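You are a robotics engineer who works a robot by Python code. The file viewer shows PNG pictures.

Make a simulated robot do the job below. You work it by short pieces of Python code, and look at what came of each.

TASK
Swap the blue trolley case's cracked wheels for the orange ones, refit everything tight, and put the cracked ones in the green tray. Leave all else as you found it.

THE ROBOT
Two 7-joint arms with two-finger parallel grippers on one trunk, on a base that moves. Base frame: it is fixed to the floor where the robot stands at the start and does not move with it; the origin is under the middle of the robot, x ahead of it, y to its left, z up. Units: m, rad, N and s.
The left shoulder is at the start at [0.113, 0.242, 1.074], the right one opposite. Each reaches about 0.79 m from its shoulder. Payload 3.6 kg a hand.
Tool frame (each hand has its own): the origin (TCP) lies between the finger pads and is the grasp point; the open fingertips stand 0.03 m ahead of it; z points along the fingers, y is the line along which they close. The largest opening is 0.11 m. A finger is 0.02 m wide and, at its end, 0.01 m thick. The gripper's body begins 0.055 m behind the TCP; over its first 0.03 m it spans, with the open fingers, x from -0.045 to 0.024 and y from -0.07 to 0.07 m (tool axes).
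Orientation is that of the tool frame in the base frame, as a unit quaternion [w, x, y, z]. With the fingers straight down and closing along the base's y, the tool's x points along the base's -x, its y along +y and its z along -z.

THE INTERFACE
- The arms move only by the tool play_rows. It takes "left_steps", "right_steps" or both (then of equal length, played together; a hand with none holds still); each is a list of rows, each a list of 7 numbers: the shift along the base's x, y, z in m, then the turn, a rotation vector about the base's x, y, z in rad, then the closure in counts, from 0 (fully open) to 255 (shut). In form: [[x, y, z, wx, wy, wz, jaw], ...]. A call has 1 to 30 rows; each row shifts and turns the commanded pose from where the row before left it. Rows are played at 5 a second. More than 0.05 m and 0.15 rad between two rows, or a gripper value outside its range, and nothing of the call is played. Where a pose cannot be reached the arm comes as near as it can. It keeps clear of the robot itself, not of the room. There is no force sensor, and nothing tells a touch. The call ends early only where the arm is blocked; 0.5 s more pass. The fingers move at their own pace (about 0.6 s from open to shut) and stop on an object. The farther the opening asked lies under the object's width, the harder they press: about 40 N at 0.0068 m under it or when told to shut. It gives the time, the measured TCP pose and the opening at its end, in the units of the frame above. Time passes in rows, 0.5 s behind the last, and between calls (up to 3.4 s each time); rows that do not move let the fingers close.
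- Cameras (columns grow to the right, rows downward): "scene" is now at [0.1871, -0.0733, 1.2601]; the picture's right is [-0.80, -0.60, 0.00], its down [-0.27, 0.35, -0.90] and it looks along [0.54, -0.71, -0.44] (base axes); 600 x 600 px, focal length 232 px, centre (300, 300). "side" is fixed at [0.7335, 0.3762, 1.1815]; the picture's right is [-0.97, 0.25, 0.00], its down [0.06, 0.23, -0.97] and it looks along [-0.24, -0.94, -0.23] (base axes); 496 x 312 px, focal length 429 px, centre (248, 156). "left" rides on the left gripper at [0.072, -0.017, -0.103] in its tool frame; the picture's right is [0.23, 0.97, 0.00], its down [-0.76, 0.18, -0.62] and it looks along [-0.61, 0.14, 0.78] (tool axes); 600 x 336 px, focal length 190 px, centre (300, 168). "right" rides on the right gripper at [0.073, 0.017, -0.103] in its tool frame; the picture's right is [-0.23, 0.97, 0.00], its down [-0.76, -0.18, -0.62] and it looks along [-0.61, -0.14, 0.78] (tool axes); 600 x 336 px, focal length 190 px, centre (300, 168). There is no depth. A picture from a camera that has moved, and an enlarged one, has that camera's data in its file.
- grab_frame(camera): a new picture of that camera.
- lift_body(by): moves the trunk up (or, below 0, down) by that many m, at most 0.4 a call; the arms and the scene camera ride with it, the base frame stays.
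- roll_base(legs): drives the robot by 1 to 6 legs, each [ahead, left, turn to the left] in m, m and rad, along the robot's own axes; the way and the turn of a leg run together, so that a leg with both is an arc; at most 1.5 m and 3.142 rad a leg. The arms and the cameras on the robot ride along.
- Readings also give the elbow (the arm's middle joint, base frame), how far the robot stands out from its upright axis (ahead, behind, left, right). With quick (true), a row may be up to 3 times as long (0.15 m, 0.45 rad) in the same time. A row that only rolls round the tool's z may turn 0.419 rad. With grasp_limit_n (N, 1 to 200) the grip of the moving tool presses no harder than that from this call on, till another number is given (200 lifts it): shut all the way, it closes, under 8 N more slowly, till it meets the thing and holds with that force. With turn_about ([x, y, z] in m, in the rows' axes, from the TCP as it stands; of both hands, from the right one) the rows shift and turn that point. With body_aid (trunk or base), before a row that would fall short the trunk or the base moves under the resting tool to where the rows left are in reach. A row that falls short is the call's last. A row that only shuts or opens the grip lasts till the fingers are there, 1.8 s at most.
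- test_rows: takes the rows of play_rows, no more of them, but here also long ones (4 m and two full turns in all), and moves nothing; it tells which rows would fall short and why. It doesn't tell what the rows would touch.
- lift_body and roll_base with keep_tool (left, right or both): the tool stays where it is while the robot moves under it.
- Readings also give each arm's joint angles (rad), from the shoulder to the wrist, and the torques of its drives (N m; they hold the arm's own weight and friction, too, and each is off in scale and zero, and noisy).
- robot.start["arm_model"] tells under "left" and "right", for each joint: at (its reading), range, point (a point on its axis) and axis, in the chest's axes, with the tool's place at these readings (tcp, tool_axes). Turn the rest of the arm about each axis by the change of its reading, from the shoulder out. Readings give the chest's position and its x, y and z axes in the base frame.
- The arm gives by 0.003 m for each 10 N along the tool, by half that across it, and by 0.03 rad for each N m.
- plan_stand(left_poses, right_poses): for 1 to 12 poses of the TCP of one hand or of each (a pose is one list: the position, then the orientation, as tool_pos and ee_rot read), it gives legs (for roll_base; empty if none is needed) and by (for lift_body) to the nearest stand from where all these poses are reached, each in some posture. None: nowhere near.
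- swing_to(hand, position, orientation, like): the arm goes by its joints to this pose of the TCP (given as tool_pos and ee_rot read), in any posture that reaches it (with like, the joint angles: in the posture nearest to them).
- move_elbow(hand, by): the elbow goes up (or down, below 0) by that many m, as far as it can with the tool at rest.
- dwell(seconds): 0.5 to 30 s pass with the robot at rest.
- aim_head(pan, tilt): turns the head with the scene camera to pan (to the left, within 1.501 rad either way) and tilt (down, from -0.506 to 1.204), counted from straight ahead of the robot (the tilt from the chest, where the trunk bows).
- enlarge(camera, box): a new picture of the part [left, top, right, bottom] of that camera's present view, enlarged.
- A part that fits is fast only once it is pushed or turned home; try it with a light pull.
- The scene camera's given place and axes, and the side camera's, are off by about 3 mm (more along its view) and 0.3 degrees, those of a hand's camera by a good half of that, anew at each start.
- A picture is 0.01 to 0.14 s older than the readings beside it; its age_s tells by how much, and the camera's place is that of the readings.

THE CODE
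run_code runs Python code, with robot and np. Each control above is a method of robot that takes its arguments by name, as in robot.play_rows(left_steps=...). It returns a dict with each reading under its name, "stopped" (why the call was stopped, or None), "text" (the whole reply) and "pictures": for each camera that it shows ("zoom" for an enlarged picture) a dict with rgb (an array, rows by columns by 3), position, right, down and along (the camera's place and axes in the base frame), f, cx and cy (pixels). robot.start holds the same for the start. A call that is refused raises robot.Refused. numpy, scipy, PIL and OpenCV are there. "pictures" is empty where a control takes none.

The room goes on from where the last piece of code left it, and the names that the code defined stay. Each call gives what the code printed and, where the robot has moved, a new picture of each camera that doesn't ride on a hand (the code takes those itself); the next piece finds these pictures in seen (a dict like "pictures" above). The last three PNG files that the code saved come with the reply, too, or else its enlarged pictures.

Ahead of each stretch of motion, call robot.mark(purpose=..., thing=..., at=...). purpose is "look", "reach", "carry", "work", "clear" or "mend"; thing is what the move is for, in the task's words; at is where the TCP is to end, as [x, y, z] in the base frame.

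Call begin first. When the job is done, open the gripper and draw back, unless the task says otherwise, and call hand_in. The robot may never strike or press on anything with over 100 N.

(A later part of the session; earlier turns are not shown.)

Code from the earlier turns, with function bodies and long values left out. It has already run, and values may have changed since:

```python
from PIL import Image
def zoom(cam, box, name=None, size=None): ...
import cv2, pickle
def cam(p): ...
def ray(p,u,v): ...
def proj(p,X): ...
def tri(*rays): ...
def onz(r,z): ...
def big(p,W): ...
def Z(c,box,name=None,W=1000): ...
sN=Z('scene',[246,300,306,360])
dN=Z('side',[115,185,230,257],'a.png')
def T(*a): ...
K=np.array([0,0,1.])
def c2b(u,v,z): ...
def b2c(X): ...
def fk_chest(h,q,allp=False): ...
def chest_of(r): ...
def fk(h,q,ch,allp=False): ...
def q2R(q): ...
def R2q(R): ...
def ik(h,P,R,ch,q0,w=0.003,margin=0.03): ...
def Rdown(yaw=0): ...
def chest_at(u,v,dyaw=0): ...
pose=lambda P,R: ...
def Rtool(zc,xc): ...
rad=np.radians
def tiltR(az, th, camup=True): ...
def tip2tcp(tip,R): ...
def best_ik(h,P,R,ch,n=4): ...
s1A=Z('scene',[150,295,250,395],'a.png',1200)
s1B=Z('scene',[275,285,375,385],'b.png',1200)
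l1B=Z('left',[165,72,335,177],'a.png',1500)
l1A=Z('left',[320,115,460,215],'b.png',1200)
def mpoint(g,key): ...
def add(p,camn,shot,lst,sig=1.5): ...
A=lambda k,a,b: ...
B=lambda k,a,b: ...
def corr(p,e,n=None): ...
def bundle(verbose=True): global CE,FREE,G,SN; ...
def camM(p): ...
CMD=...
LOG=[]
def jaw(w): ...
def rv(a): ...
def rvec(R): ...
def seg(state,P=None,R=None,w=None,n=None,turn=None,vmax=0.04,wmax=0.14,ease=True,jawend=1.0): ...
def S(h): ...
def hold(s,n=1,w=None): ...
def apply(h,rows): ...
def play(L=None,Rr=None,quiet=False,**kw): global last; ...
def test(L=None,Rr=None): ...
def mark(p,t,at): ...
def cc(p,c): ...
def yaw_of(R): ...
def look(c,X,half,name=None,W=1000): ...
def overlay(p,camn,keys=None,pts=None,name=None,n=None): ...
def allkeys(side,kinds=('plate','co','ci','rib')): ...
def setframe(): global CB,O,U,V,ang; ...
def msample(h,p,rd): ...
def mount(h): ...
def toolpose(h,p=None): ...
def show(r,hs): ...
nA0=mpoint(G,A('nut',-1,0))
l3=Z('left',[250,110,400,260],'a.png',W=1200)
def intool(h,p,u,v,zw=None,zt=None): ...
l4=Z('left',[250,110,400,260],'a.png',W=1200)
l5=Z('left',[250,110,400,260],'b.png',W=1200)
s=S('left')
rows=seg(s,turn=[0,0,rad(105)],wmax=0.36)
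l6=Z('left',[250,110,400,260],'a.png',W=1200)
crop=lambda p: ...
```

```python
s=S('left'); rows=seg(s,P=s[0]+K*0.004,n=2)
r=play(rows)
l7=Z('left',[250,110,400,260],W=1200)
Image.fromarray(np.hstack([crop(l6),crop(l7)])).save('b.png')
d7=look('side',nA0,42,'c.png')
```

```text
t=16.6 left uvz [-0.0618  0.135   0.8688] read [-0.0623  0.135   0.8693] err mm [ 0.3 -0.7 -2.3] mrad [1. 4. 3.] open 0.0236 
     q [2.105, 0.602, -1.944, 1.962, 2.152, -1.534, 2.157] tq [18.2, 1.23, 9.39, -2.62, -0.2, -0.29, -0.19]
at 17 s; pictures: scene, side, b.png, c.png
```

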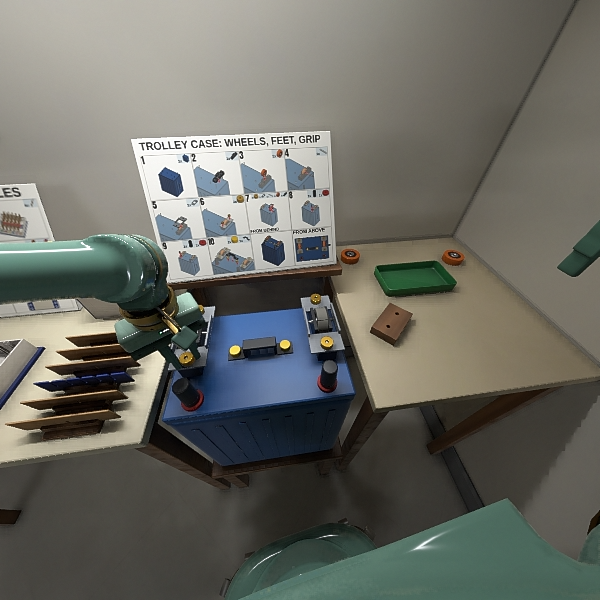

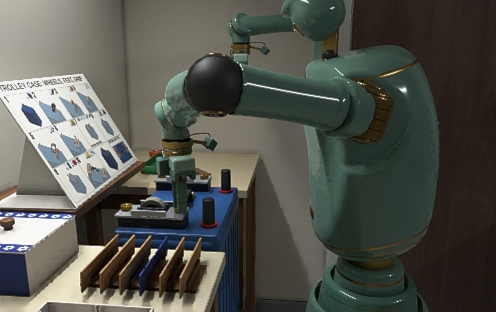

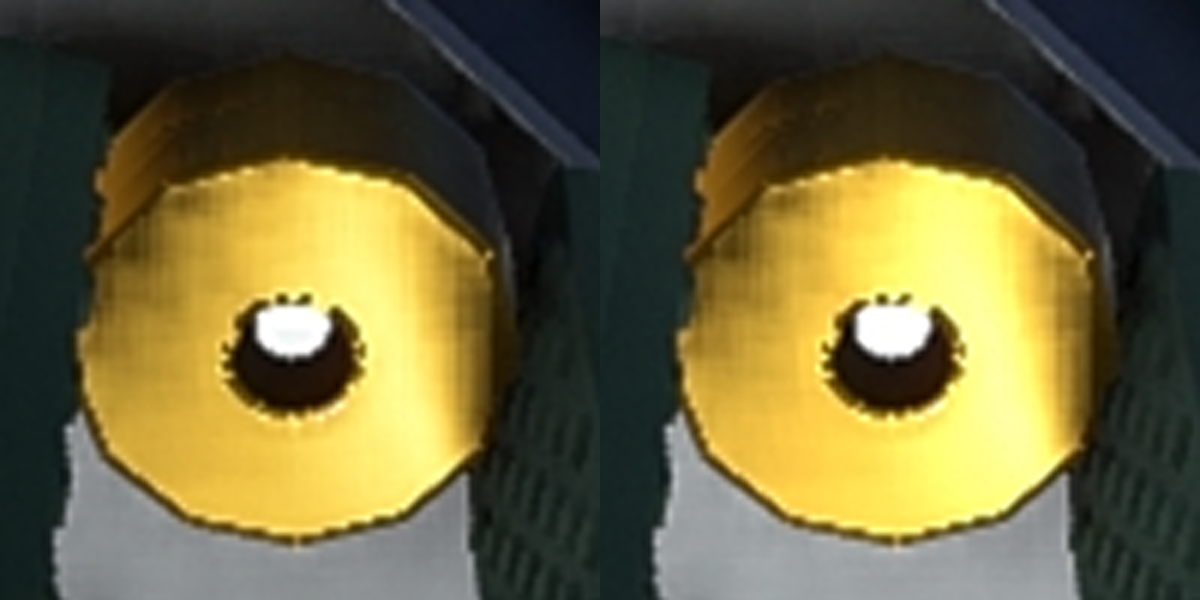

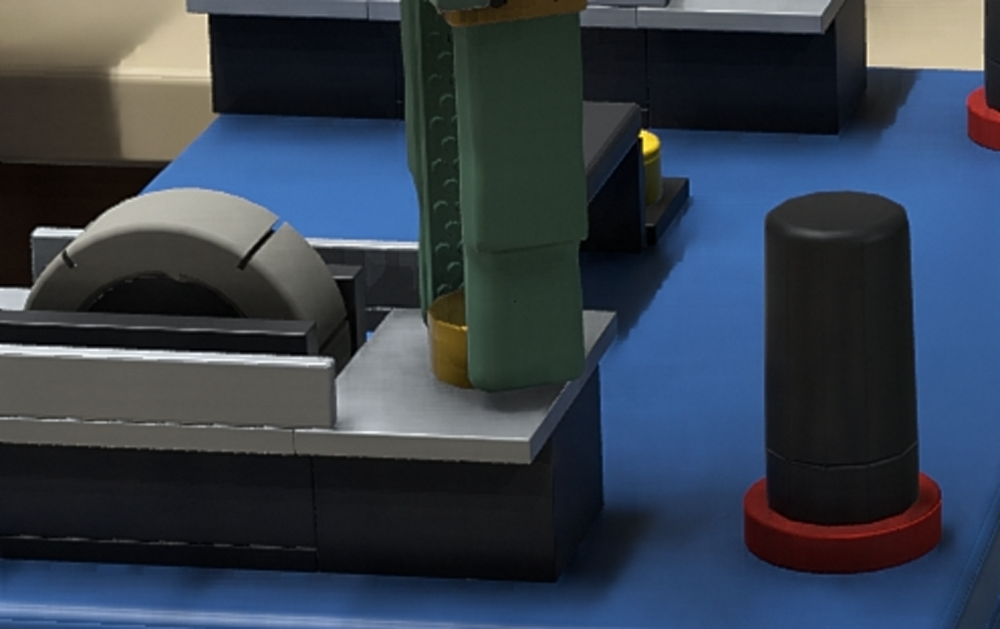

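```python
for p in(l3,l4,l5,l6,l7): print(b2c(toolpose('left',p)[0]))
print(np.degrees(yaw_of(CMD['left'][1])), b2c(CMD['left'][0]))
for a,b in[(45,-360),(30,-360),(30,-330)]:
    s=S('left'); rows=seg(s,turn=[0,0,rad(a)],wmax=0.4,ease=False)+seg(s,turn=[0,0,rad(b)],wmax=0.4,ease=False); print(a,b,test(rows))
```

```text
[-0.0611  0.1341  0.8675]
[-0.0613  0.1336  0.8687]
[-0.0621  0.1355  0.8686]
[-0.0619  0.135   0.8687]
[-0.0618  0.135   0.8688]
29.996497249500216 [-0.0621  0.1357  0.8711]
45 -360 every row is in reach
30 -360 every row is in reach
30 -330 every row is in reach
at 17 s; pictures: scene, side
```

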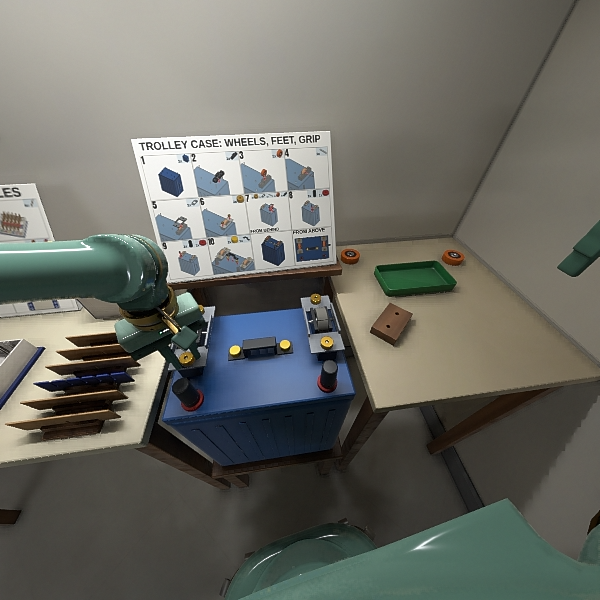

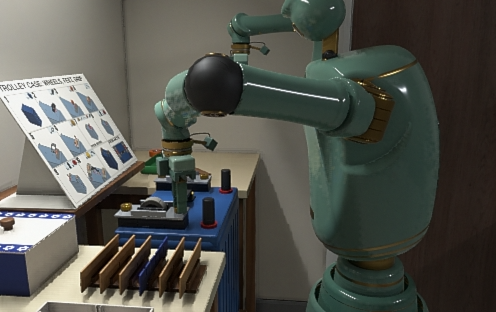

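```python
def roll(s,a,d0=None,d1=None,fast=0.40):
    """pure roll about the vertical with a slow first and last row that may shift"""
    sg=np.sign(a); e=0.14; m=abs(a)-2*e; n=int(np.ceil(m/fast))
    d0=np.zeros(3) if d0 is None else np.array(d0,float); d1=np.zeros(3) if d1 is None else np.array(d1,float)
    rows=[[*d0,0,0,sg*e,s[2]]]+[[0,0,0,0,0,sg*m/n,s[2]] for _ in range(n)]+[[*d1,0,0,sg*e,s[2]]]
    s[0]=s[0]+d0+d1; s[1]=rv([0,0,a])@s[1]; return rows
s=S('left'); rows=roll(s,rad(45),d0=[0,0,-0.001])
r=play(rows); l8=Z('left',[250,110,400,260],W=1200)
s=S('left'); rows=hold(s,1,w=0.033)+roll(s,-2*np.pi,d0=[0,0,-0.0022])
r=play(rows); l9=Z('left',[250,110,400,260],'a.png',W=1200)
s=S('left'); rows=hold(s,1,w=0.016)+roll(s,2*np.pi,d0=[0,0,0.0025])
r=play(rows); l10=Z('left',[250,110,400,260],W=1200)
Image.fromarray(np.hstack([crop(l8),crop(l10)])).save('b.png')
d7=look('side',nA0,42,'c.png')
```

```text
t=17.9 left uvz [-0.0609  0.1348  0.8686] read [-0.062   0.1341  0.8689] err mm [ 1.1 -0.9 -1.5] mrad [0. 2. 4.] open 0.0236 
     q [2.215, 0.559, -2.082, 1.962, 2.168, -1.395, 2.876] tq [16.22, 1.19, 8.23, -2.19, -0.04, -0.15, -0.21]
t=22.3 left uvz [-0.0631  0.1342  0.8712] read [-0.0626  0.1356  0.8702] err mm [-1.  -1.5  3.3] mrad [-7.  3. -4.] open 0.033 
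     q [1.351, 0.548, -1.026, 1.96, 2.318, -2.569, -2.813] tq [14.2, 0.73, 5.6, 1.11, 0.09, 0.07, -0.08]
t=26.7 left uvz [-0.0619  0.1335  0.8717] read [-0.0617  0.1353  0.8707] err mm [ 0.2 -2.2  1.3] mrad [-2.  2.  4.] open 0.0237 
     q [2.244, 0.548, -2.108, 1.96, 2.185, -1.372, 2.854] tq [14.94, -1.29, 7.28, -2.29, 0.19, 0.71, -0.08]
at 27 s; pictures: scene, side, a.png, b.png, c.png
```

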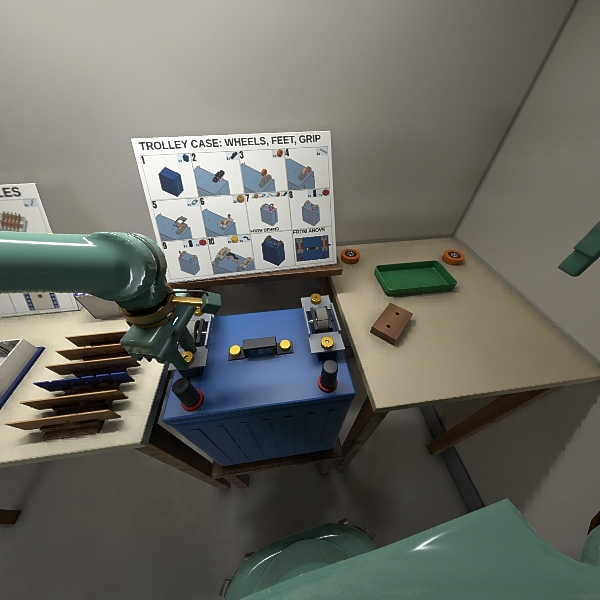

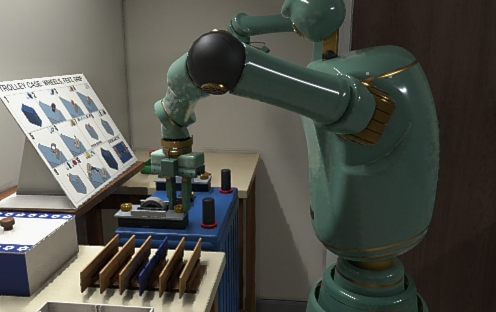

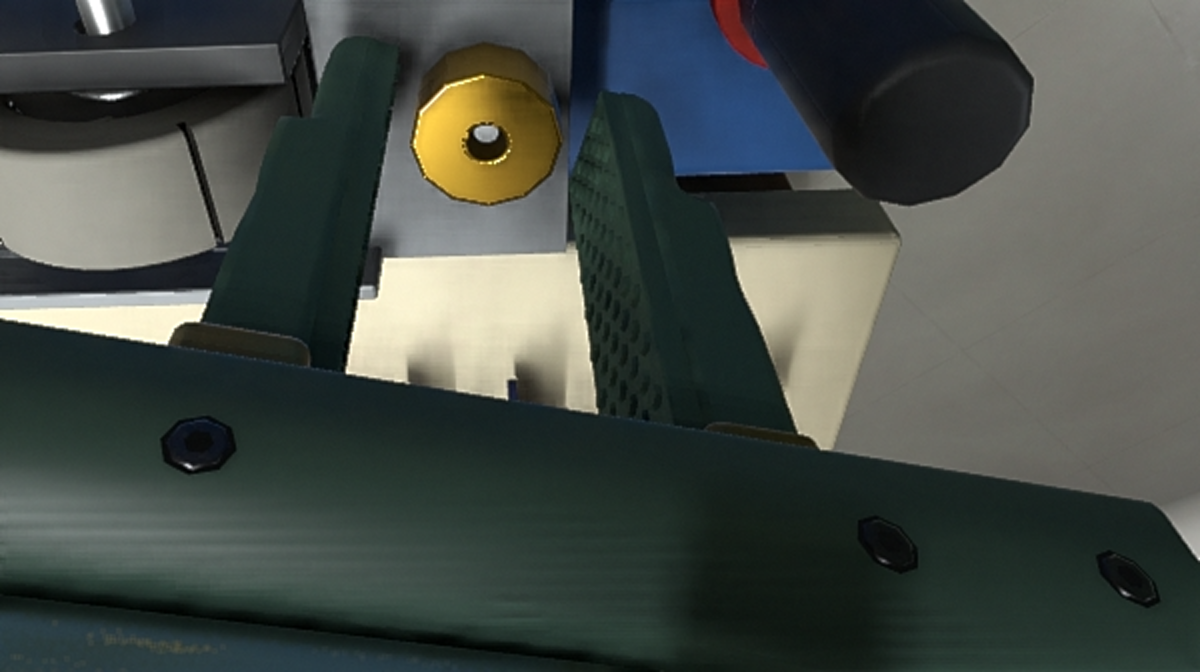

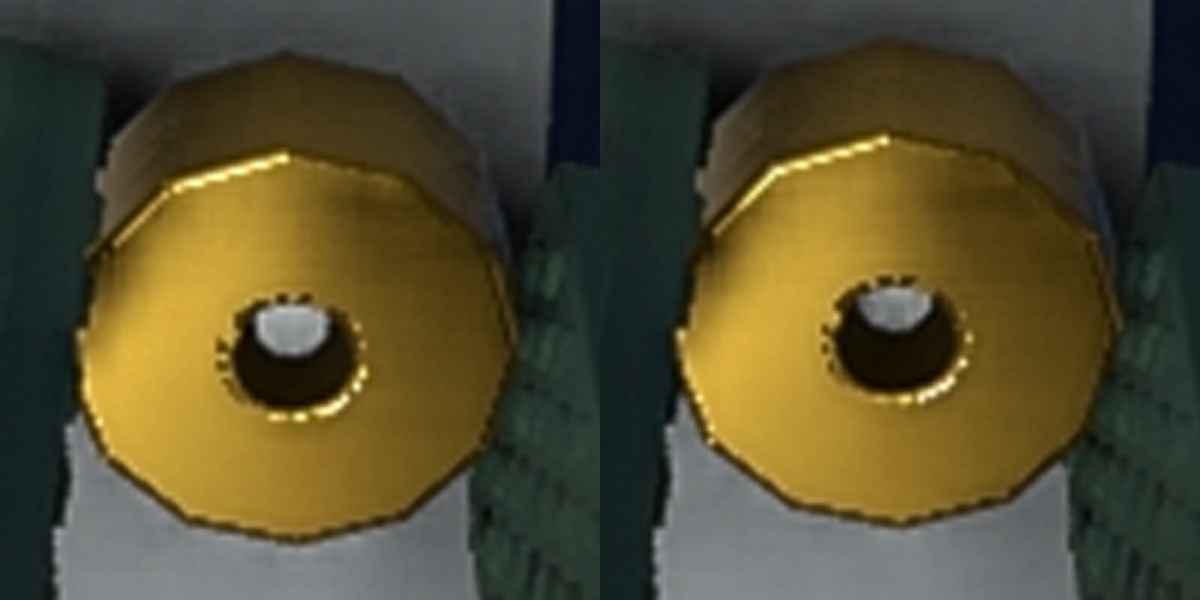

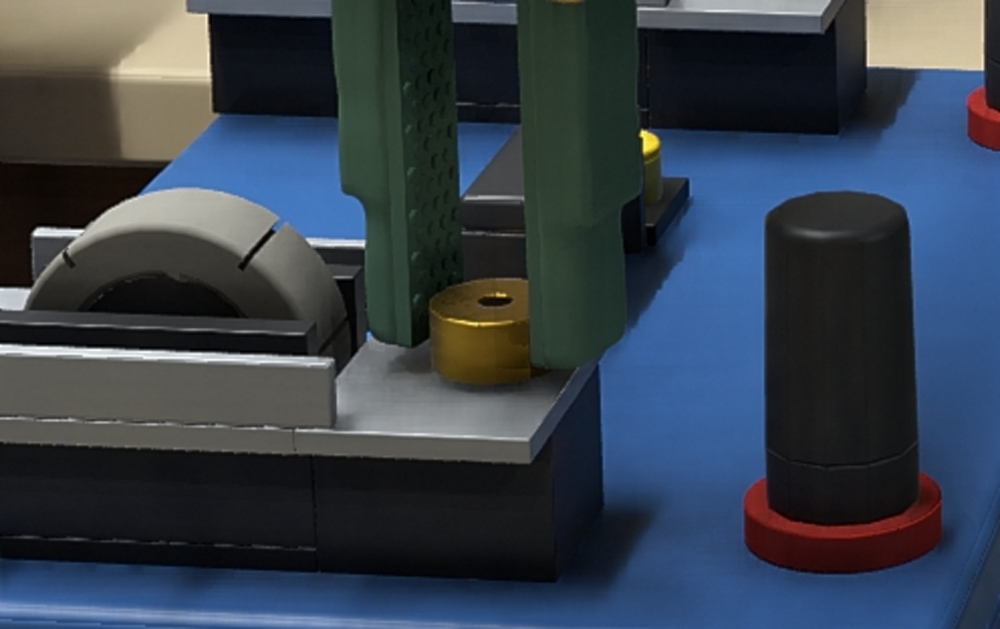

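```python
def rise(p,camn,X,u,v,n=None):
    pc=corr(p,CE[camn],n); a=proj(pc,X); b=proj(pc,X+K*0.001); d=b-a; e=np.array([u,v])-a
    return round(float(e@d/(d@d)),2), round(float(np.cross(d,e)/np.linalg.norm(d)),1)
nA0=mpoint(G,A('nut',-1,0))
dz=look('side',nA0,16,'a.png')
pc=corr(dz,CE['side']); print(proj(pc,nA0),proj(pc,nA0+K*.001),proj(pc,nA0-K*.0123))
print(rise(dN,'side',nA0,562,193))
sz=look('scene',nA0,20,'b.png')
print([ (b2c(c),l['chest position']) for h,c,_,l in LOG])
```

```text
[492.5099 318.4753] [492.0004 305.3303] [498.7565 479.6435]
(0.28, -1.0)
[(array([-0.0626,  0.1348,  0.915 ]), [0.2456, -0.5862, 1.08]), (array([-0.0621,  0.1357,  0.8671]), [0.2456, -0.5863, 1.08]), (array([-0.0621,  0.1357,  0.8671]), [0.2456, -0.5862, 1.08]), (array([-0.0621,  0.1357,  0.8671]), [0.2467, -0.5851, 1.0788]), (array([-0.0621,  0.1357,  0.8671]), [0.2464, -0.5855, 1.0788]), (array([-0.0621,  0.1357,  0.8711]), [0.2468, -0.5855, 1.0787]), (array([-0.0621,  0.1357,  0.8701]), [0.247, -0.5856, 1.0788]), (array([-0.0621,  0.1357,  0.8679]), [0.2463, -0.5855, 1.079]), (array([-0.0621,  0.1357,  0.8704]), [0.2467, -0.5854, 1.0778])]
at 27 s; pictures: a.png, b.png
```

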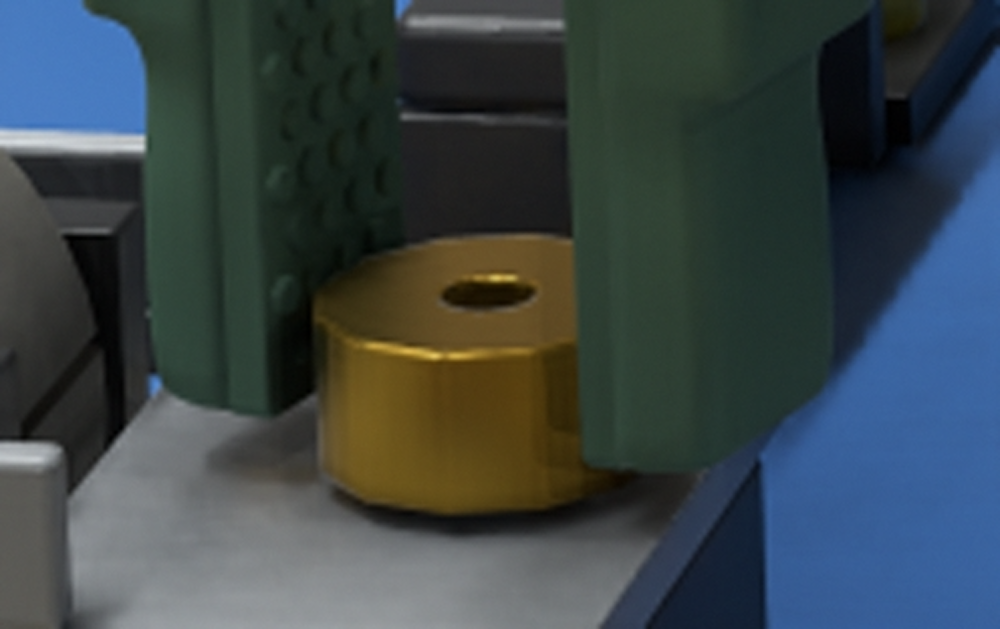

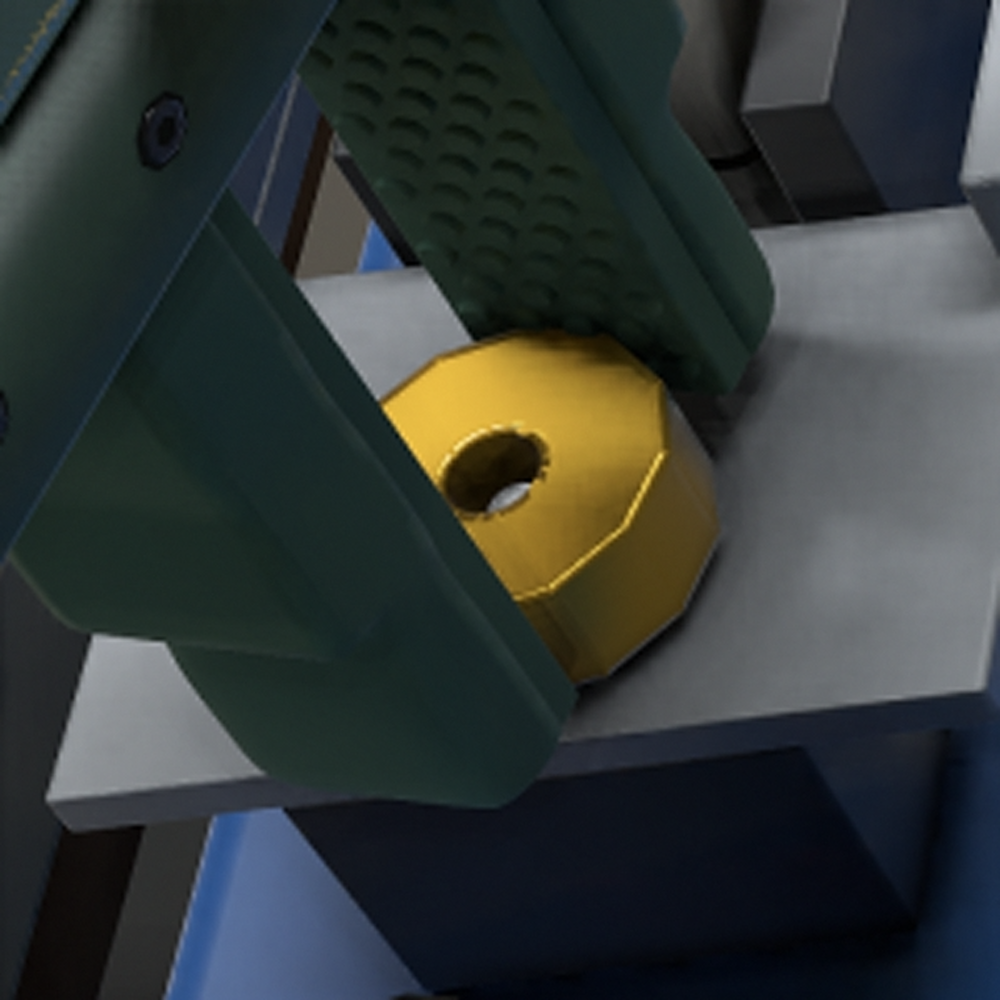

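```python
s=S('left'); rows=seg(s,P=s[0]+K*0.003,n=1)
r=play(rows)
dz=look('side',nA0,16,'a.png')
```

```text
t=27.2 left uvz [-0.0619  0.1336  0.8716] read [-0.0618  0.1352  0.8707] err mm [ 0.2 -2.1 -1.8] mrad [-2.  2.  4.] open 0.0237 
     q [2.248, 0.55, -2.108, 1.963, 2.185, -1.37, 2.857] tq [15.92, 0.02, 8.84, -2.16, 0.54, 0.54, -0.2]
at 27 s; pictures: scene, side, a.png
```

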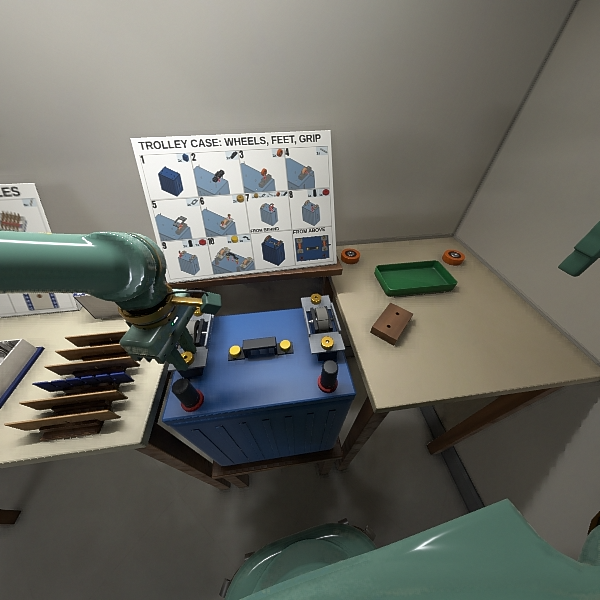

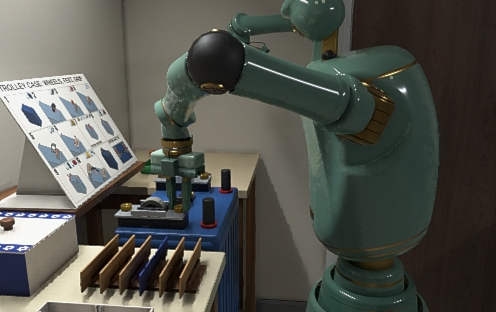

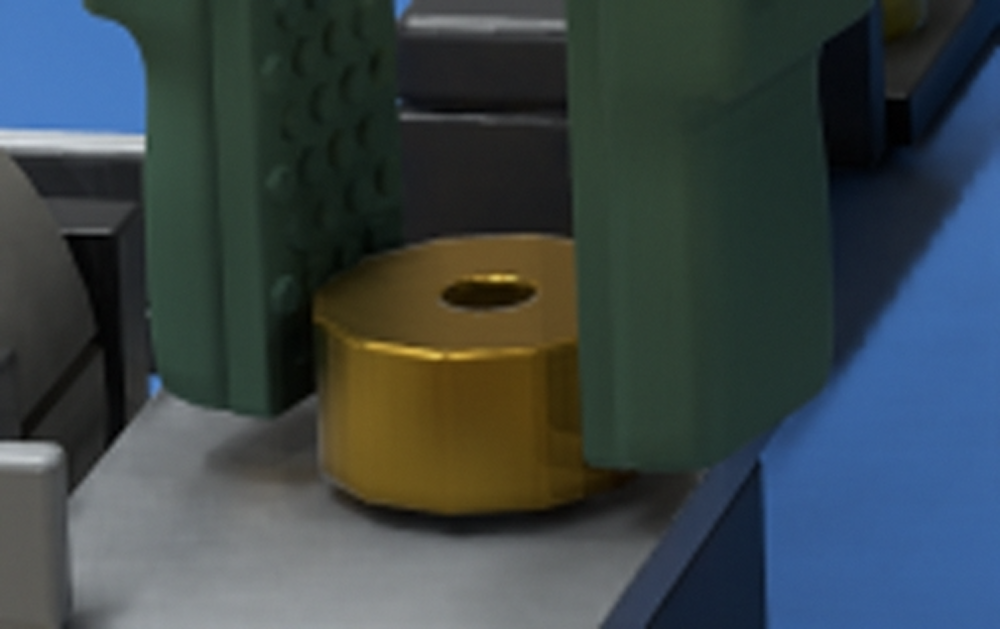

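```python
def stroke(h,sg,dn,up,a=2*np.pi,wo=0.033,d=(0,0)):
    s=S(h); rows=hold(s,1,w=wo)+roll(s,-sg*a,d0=[d[0],d[1],dn])
    play(**{'L' if h=='left' else 'Rr':rows})
    s=S(h); rows=hold(s,1,w=0.016)+roll(s,sg*a,d0=[0,0,up])
    play(**{'L' if h=='left' else 'Rr':rows})
stroke('left',1,-0.0045,0.0045)
dz=look('side',nA0,16,'a.png')
```

```text
t=31.7 left uvz [-0.0616  0.1348  0.8688] read [-0.0608  0.1346  0.869 ] err mm [ 0.5 -0.9 -0.1] mrad [-6.  4. -0.] open 0.0328 
     q [1.375, 0.557, -1.054, 1.957, 2.295, -2.522, -2.84] tq [13.61, 0.94, 6.31, 1.61, 0.01, 0.08, -0.16]
t=36.4 left uvz [-0.0617  0.1352  0.872 ] read [-0.0619  0.1334  0.8697] err mm [ 0.4 -0.5 -1.4] mrad [-2.  2. -0.] open 0.0242 
     q [2.251, 0.546, -2.115, 1.962, 2.189, -1.363, 2.847] tq [17.11, 0.64, 7.06, -2.92, -0.21, -0.57, -0.11]
at 36 s; pictures: scene, side, a.png
```

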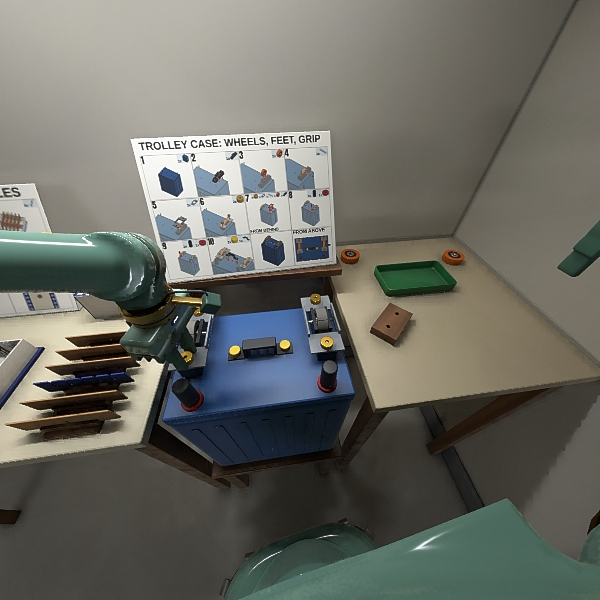

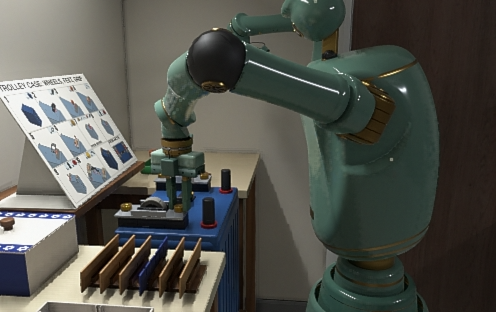

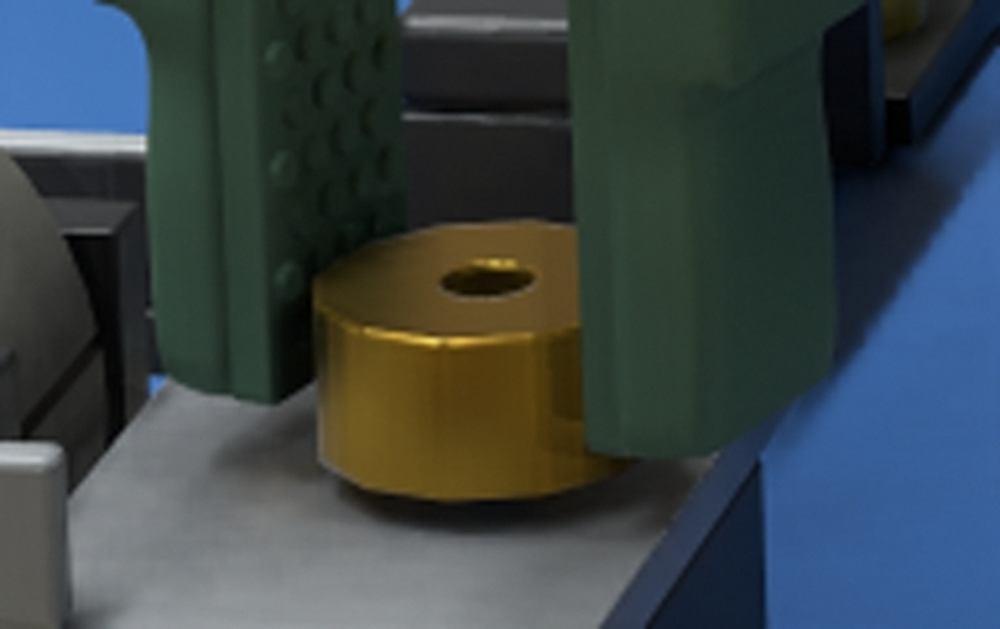

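```python
def brass_top(p,c0=460,c1=530):
    im=p['rgb'].astype(float); m=((im[...,0]-im[...,2])>35)&(im[...,0]>im[...,1])
    prof=m[:,c0:c1].mean(1); i=np.argmax(prof>0.5); return i
t0=brass_top(dz); print(t0)
def run_until_free(h,X,t0,nmax=2):
    for i in range(nmax):
        stroke(h,1,-0.0035,0.0045)
        dz=look('side',X,16,'a.png'); t=brass_top(dz); print('rise',(t0-t)/13.15); 
        if (t0-t)/13.15>1.5 or (t0-t)/13.15<0.6: break
        t0=t
    return t
t0=run_until_free('left',nA0,t0,2)
```

```text
224
t=41.0 left uvz [-0.0632  0.1349  0.87  ] read [-0.062   0.1338  0.8695] err mm [-1.1 -0.8  0.2] mrad [ 3.  2. -4.] open 0.0327 
     q [1.389, 0.56, -1.068, 1.96, 2.299, -2.515, -2.843] tq [13.51, 1.69, 6.32, 1.37, 0.14, 0.08, -0.12]
t=45.4 left uvz [-0.0613  0.1352  0.8732] read [-0.0608  0.1346  0.8728] err mm [ 0.8 -0.6 -1.2] mrad [3. 5. 2.] open 0.0238 
     q [2.276, 0.527, -2.152, 1.957, 2.199, -1.33, 2.827] tq [17.48, 0.39, 9.05, -3.12, 0.13, 0.66, -0.07]
rise 0.9125475285171103
t=49.8 left uvz [-0.061   0.1371  0.8711] read [-0.0631  0.1361  0.8716] err mm [1.1 1.4 0.2] mrad [-2.  5. -0.] open 0.0327 
     q [1.401, 0.572, -1.084, 1.958, 2.283, -2.477, -2.871] tq [14.52, 0.64, 5.77, 0.86, 0.09, 0.05, -0.13]
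t=54.4 left uvz [-0.0619  0.1344  0.8764] read [-0.0617  0.1353  0.8774] err mm [ 0.2 -1.3  1. ] mrad [-1.  0.  4.] open 0.0239 
     q [2.311, 0.52, -2.173, 1.963, 2.217, -1.309, 2.813] tq [13.8, -0.24, 6.14, -2.37, 0.06, -0.07, -0.16]
rise 5.931558935361217
at 54 s; pictures: scene, side, a.png
```

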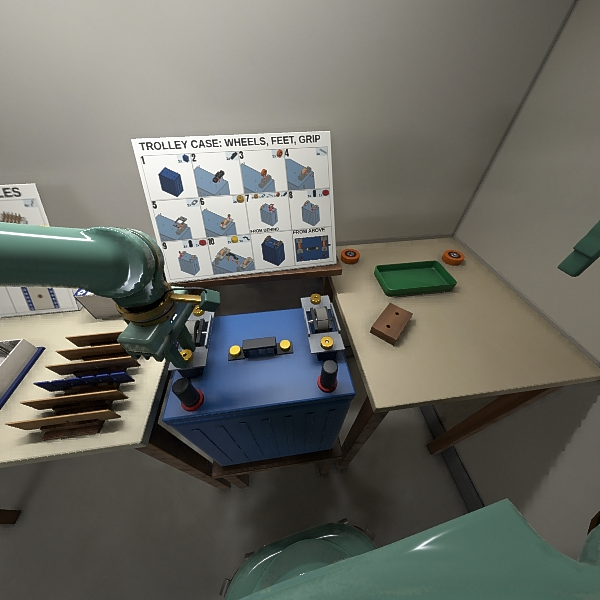

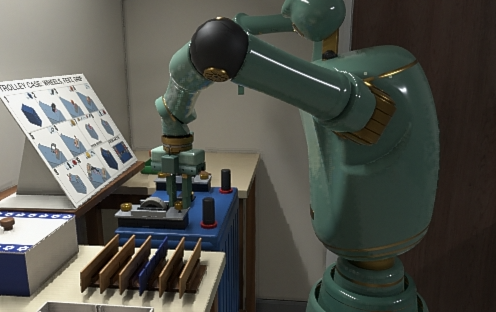

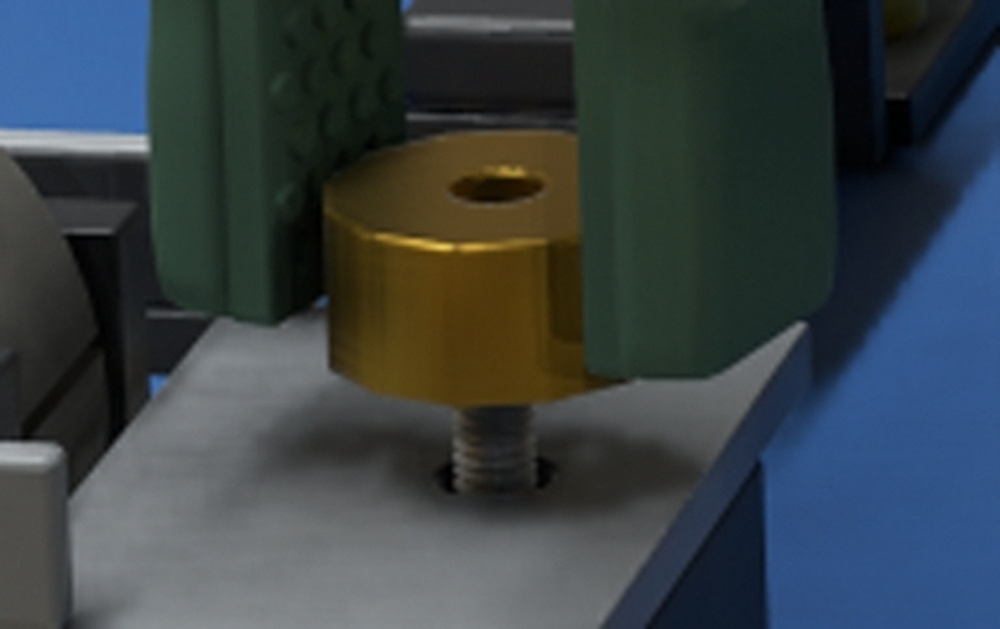

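```python
sT=Z('scene',[160,280,360,430],'a.png',1200)
add(dz,'side','d',[],1)
c1=corr(l1B,CE['left'],SN['l1']); c1A=corr(l1A,CE['left'],SN['l1']); cs=corr(s1A,CE['scene'],SN['s1']); csB=corr(s1B,CE['scene'],SN['s1']); cN=corr(sN,CE['scene'],SN['s0'])
print('handle top',b2c(tri(ray(c1A,284,150),ray(cs,1112,648))[0]), b2c(tri(ray(c1A,250,217),ray(cs,1113,543))[0]))
print('cap',b2c(tri(ray(c1A,320,174),ray(cs,1019,661))[0]), b2c(tri(ray(c1,1123,416),ray(csB,119,712))[0]))
print('back edge',b2c(onz(ray(cs,960,250),G['zc'])),b2c(onz(ray(csB,150,298),G['zc'])))
print('foot',b2c(tri(ray(c1A,838,57),ray(cs,366,1085))[0]))
```

```text
handle top [-0.0479  0.0329  0.8327] [-0.026   0.0338  0.8322]
cap [-0.0386  0.0518  0.8186] [-0.0377 -0.0519  0.8176]
back edge [0.0729 0.0738 0.8012] [ 0.0735 -0.0674  0.8012]
foot [-0.1264  0.1241  0.8667]
at 54 s; pictures: a.png
```

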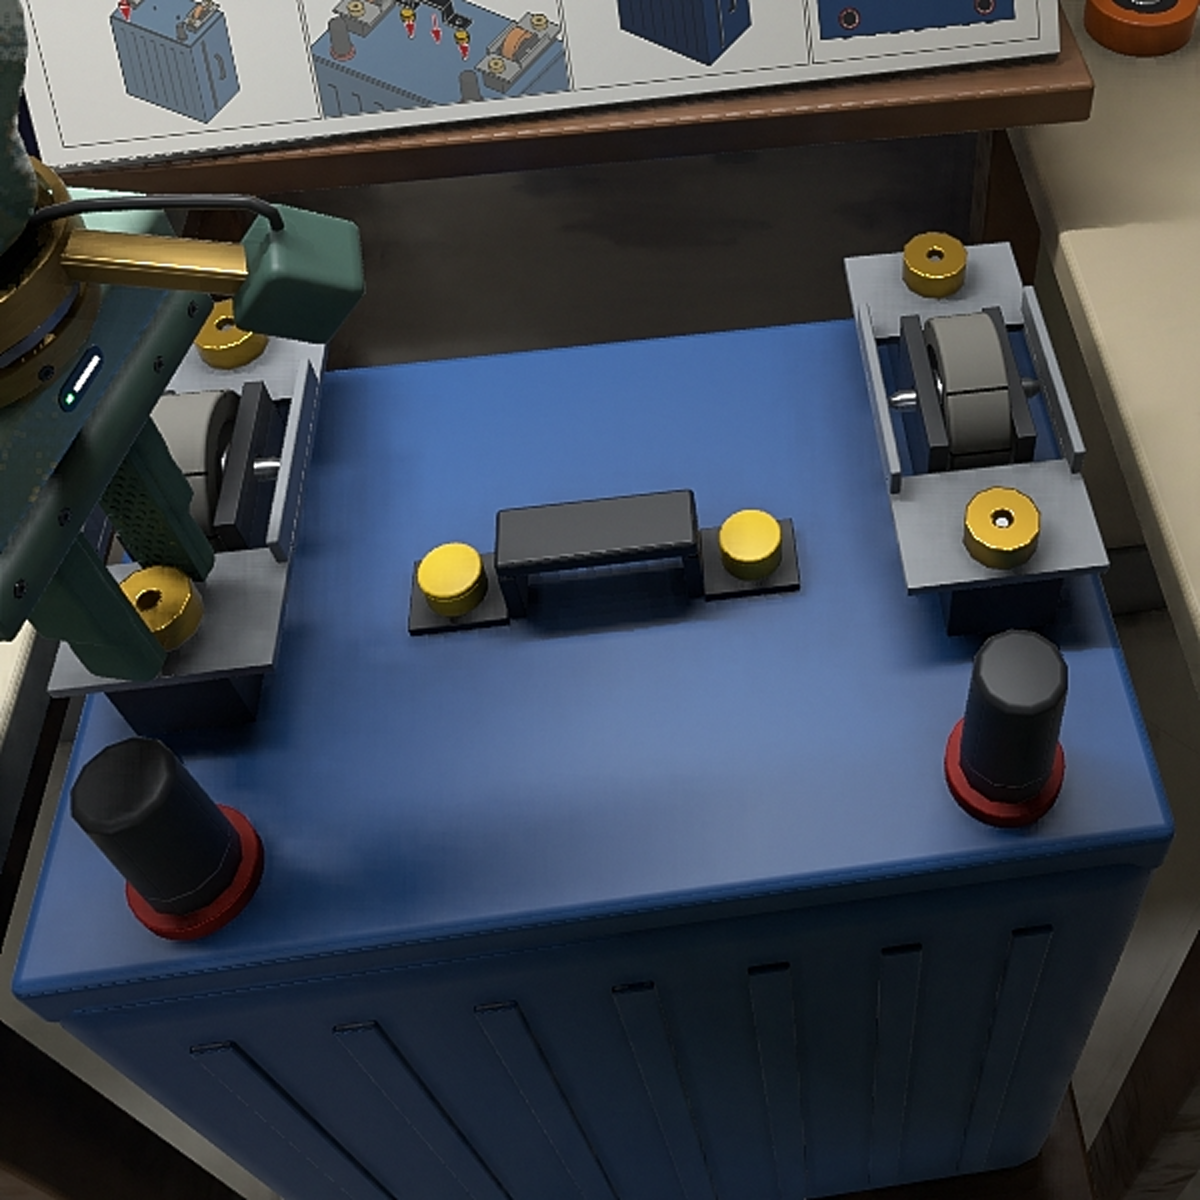

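```python
def path(s,pts,R=None,turn=None,w=None,vmax=0.03,wmax=0.14,rot_span=(0,1),jaw_span=(0,1),slow_end=True,n=None):
    """rows along a polyline at even pace; the turn and the jaw run over a part of the way"""
    Ps=[s[0]]+[np.array(p,float) for p in pts]; L=np.r_[0,np.cumsum([np.linalg.norm(b-a) for a,b in zip(Ps,Ps[1:])])]
    tv=np.array(turn,float) if turn is not None else (np.zeros(3) if R is None else rvec(R@s[1].T))
    j0=s[2]; j1=j0 if w is None else jaw(w)
    def fr(x,sp): return np.clip((x-sp[0])/(sp[1]-sp[0]),0,1)
    m=n or 1
    while True:
        x=np.ones(m)
        if m>=4: x[0]=0.5; x[-1]=0.35 if slow_end else 0.5; x[-2]=0.75 if slow_end else 1
        c=np.r_[0,np.cumsum(x)/x.sum()]
        if n or (np.diff(c).max()*L[-1]<=vmax and np.diff(fr(c,rot_span)).max()*np.linalg.norm(tv)<=wmax): break
        m+=1
    Q=np.stack([np.interp(c*L[-1],L,[p[k] for p in Ps]) for k in range(3)],1)
    dr=np.diff(fr(c,rot_span)); jj=j0+(j1-j0)*fr(c,jaw_span)
    rows=[[*(Q[i+1]-Q[i]),*(tv*dr[i]),jj[i+1]] for i in range(m)]
    s[0]=Ps[-1].copy(); s[1]=rv(tv)@s[1]; s[2]=j1
    return rows
lh1=Z('left',[250,110,400,260],W=1200)
spotA0=c2b(0.035,0.055,0.8330); mark('carry','near nut of the left wheel housing',spotA0)
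s=S('left'); p=b2c(s[0])
rows=path(s,[c2b(p[0],p[1],0.897),c2b(-0.05,0.10,0.90),c2b(0.02,0.06,0.885),c2b(0.035,0.055,0.86),spotA0],vmax=0.025)
r=play(rows)
dz2=look('side',spotA0-K*0.025,25,'a.png'); lh2=Z('left',[250,110,400,260],'b.png',W=1200)
```

```text
t=56.8 left uvz [0.0346 0.0526 0.8356] read [0.0348 0.0538 0.8347] err mm [-0.4 -2.4  2.6] mrad [1. 2. 1.] open 0.0239 
     q [2.08, 0.161, -2.107, 1.391, 2.311, -1.354, 2.662] tq [16.58, 2.17, 5.84, -2.58, 0.02, 0.1, -0.14]
at 57 s; pictures: scene, side, a.png, b.png
```

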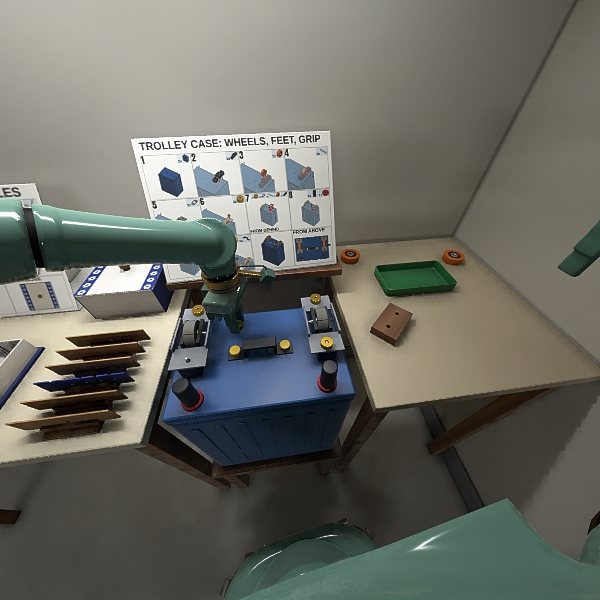

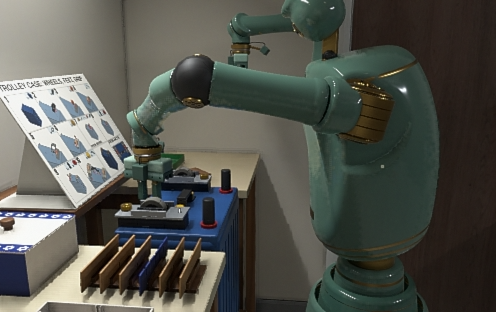

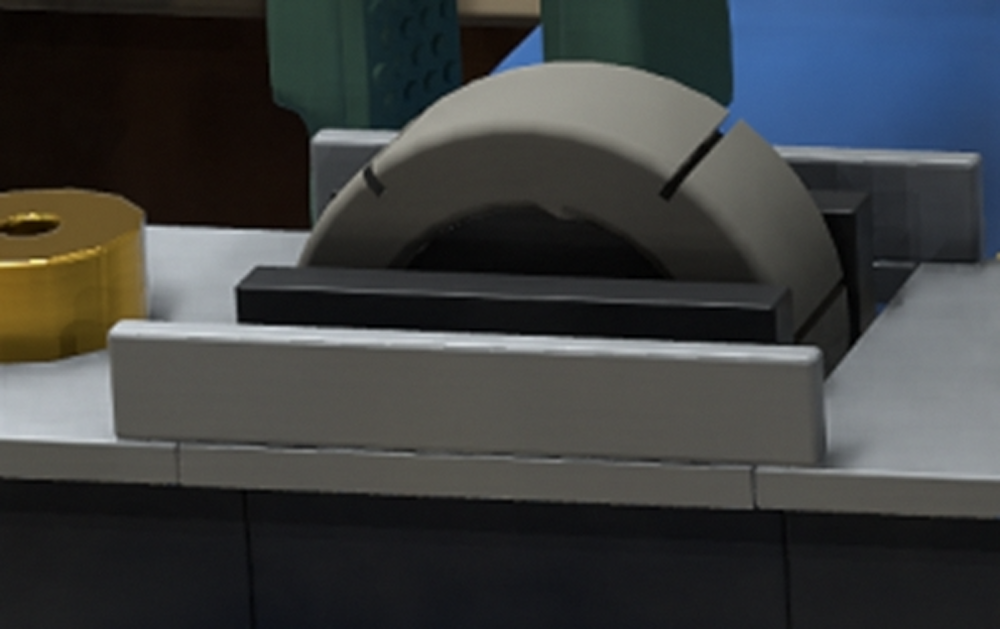

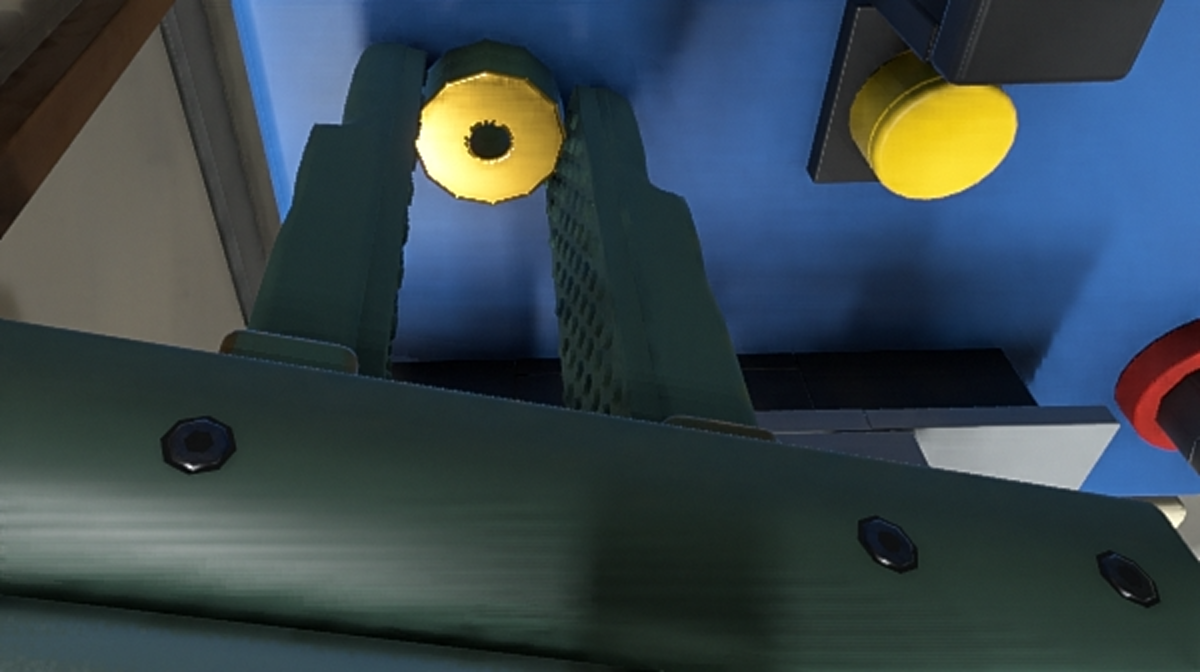

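```python
s=S('left'); rows=seg(s,P=s[0]-K*0.0018,n=1)+hold(s,1)+hold(s,1,w=0.034)
r=play(rows); placeA0=(CMD['left'][0].copy(),toolpose('left'))
lh3=Z('left',[250,110,400,260],'b.png',W=1200)
nA1=mpoint(G,A('nut',1,0)); mark('reach','far nut of the left wheel housing',[*nA1[:2],0.867])
s=S('left'); p=b2c(s[0]); q=b2c(nA1)
rows=path(s,[c2b(p[0],p[1],0.885),c2b(0.04,0.07,0.912),c2b(0.06,0.125,0.912),c2b(q[0],q[1]+.001,0.90)],turn=[0,0,rad(-330)],rot_span=(0.2,1),wmax=0.36)
print(len(rows),test(rows)); s2=[x.copy() if hasattr(x,'copy') else x for x in s]
print(test(rows+seg(s2,P=s2[0]-K*.033,n=1)+seg(s2,turn=[0,0,2*np.pi],n=4)))
r=play(rows,quick=True)
l11=look('left',nA1,110,W=1200); overlay(l11,'left',allkeys('A'),name='a.png')
```

```text
t=57.7 left uvz [0.0359 0.0547 0.8335] read [0.0348 0.0541 0.8326] err mm [ 0.9 -0.3  2.3] mrad [0. 2. 0.] open 0.0339 
     q [2.077, 0.162, -2.107, 1.389, 2.309, -1.354, 2.66] tq [16.88, 1.82, 5.55, -2.63, 0.03, 0.02, -0.11]
22 every row is in reach
every row is in reach
t=62.5 left uvz [0.0617 0.1345 0.9016] read [0.0616 0.1346 0.9012] err mm [-0.2 -1.4  1.6] mrad [-4. -0. -4.] open 0.0339 
     q [1.506, 0.297, -0.951, 1.353, 2.176, -2.594, -2.651] tq [17.08, 0.21, 5.25, 2.65, -0.03, 0.05, -0.13]
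at 63 s; pictures: scene, side, b.png, a.png
```

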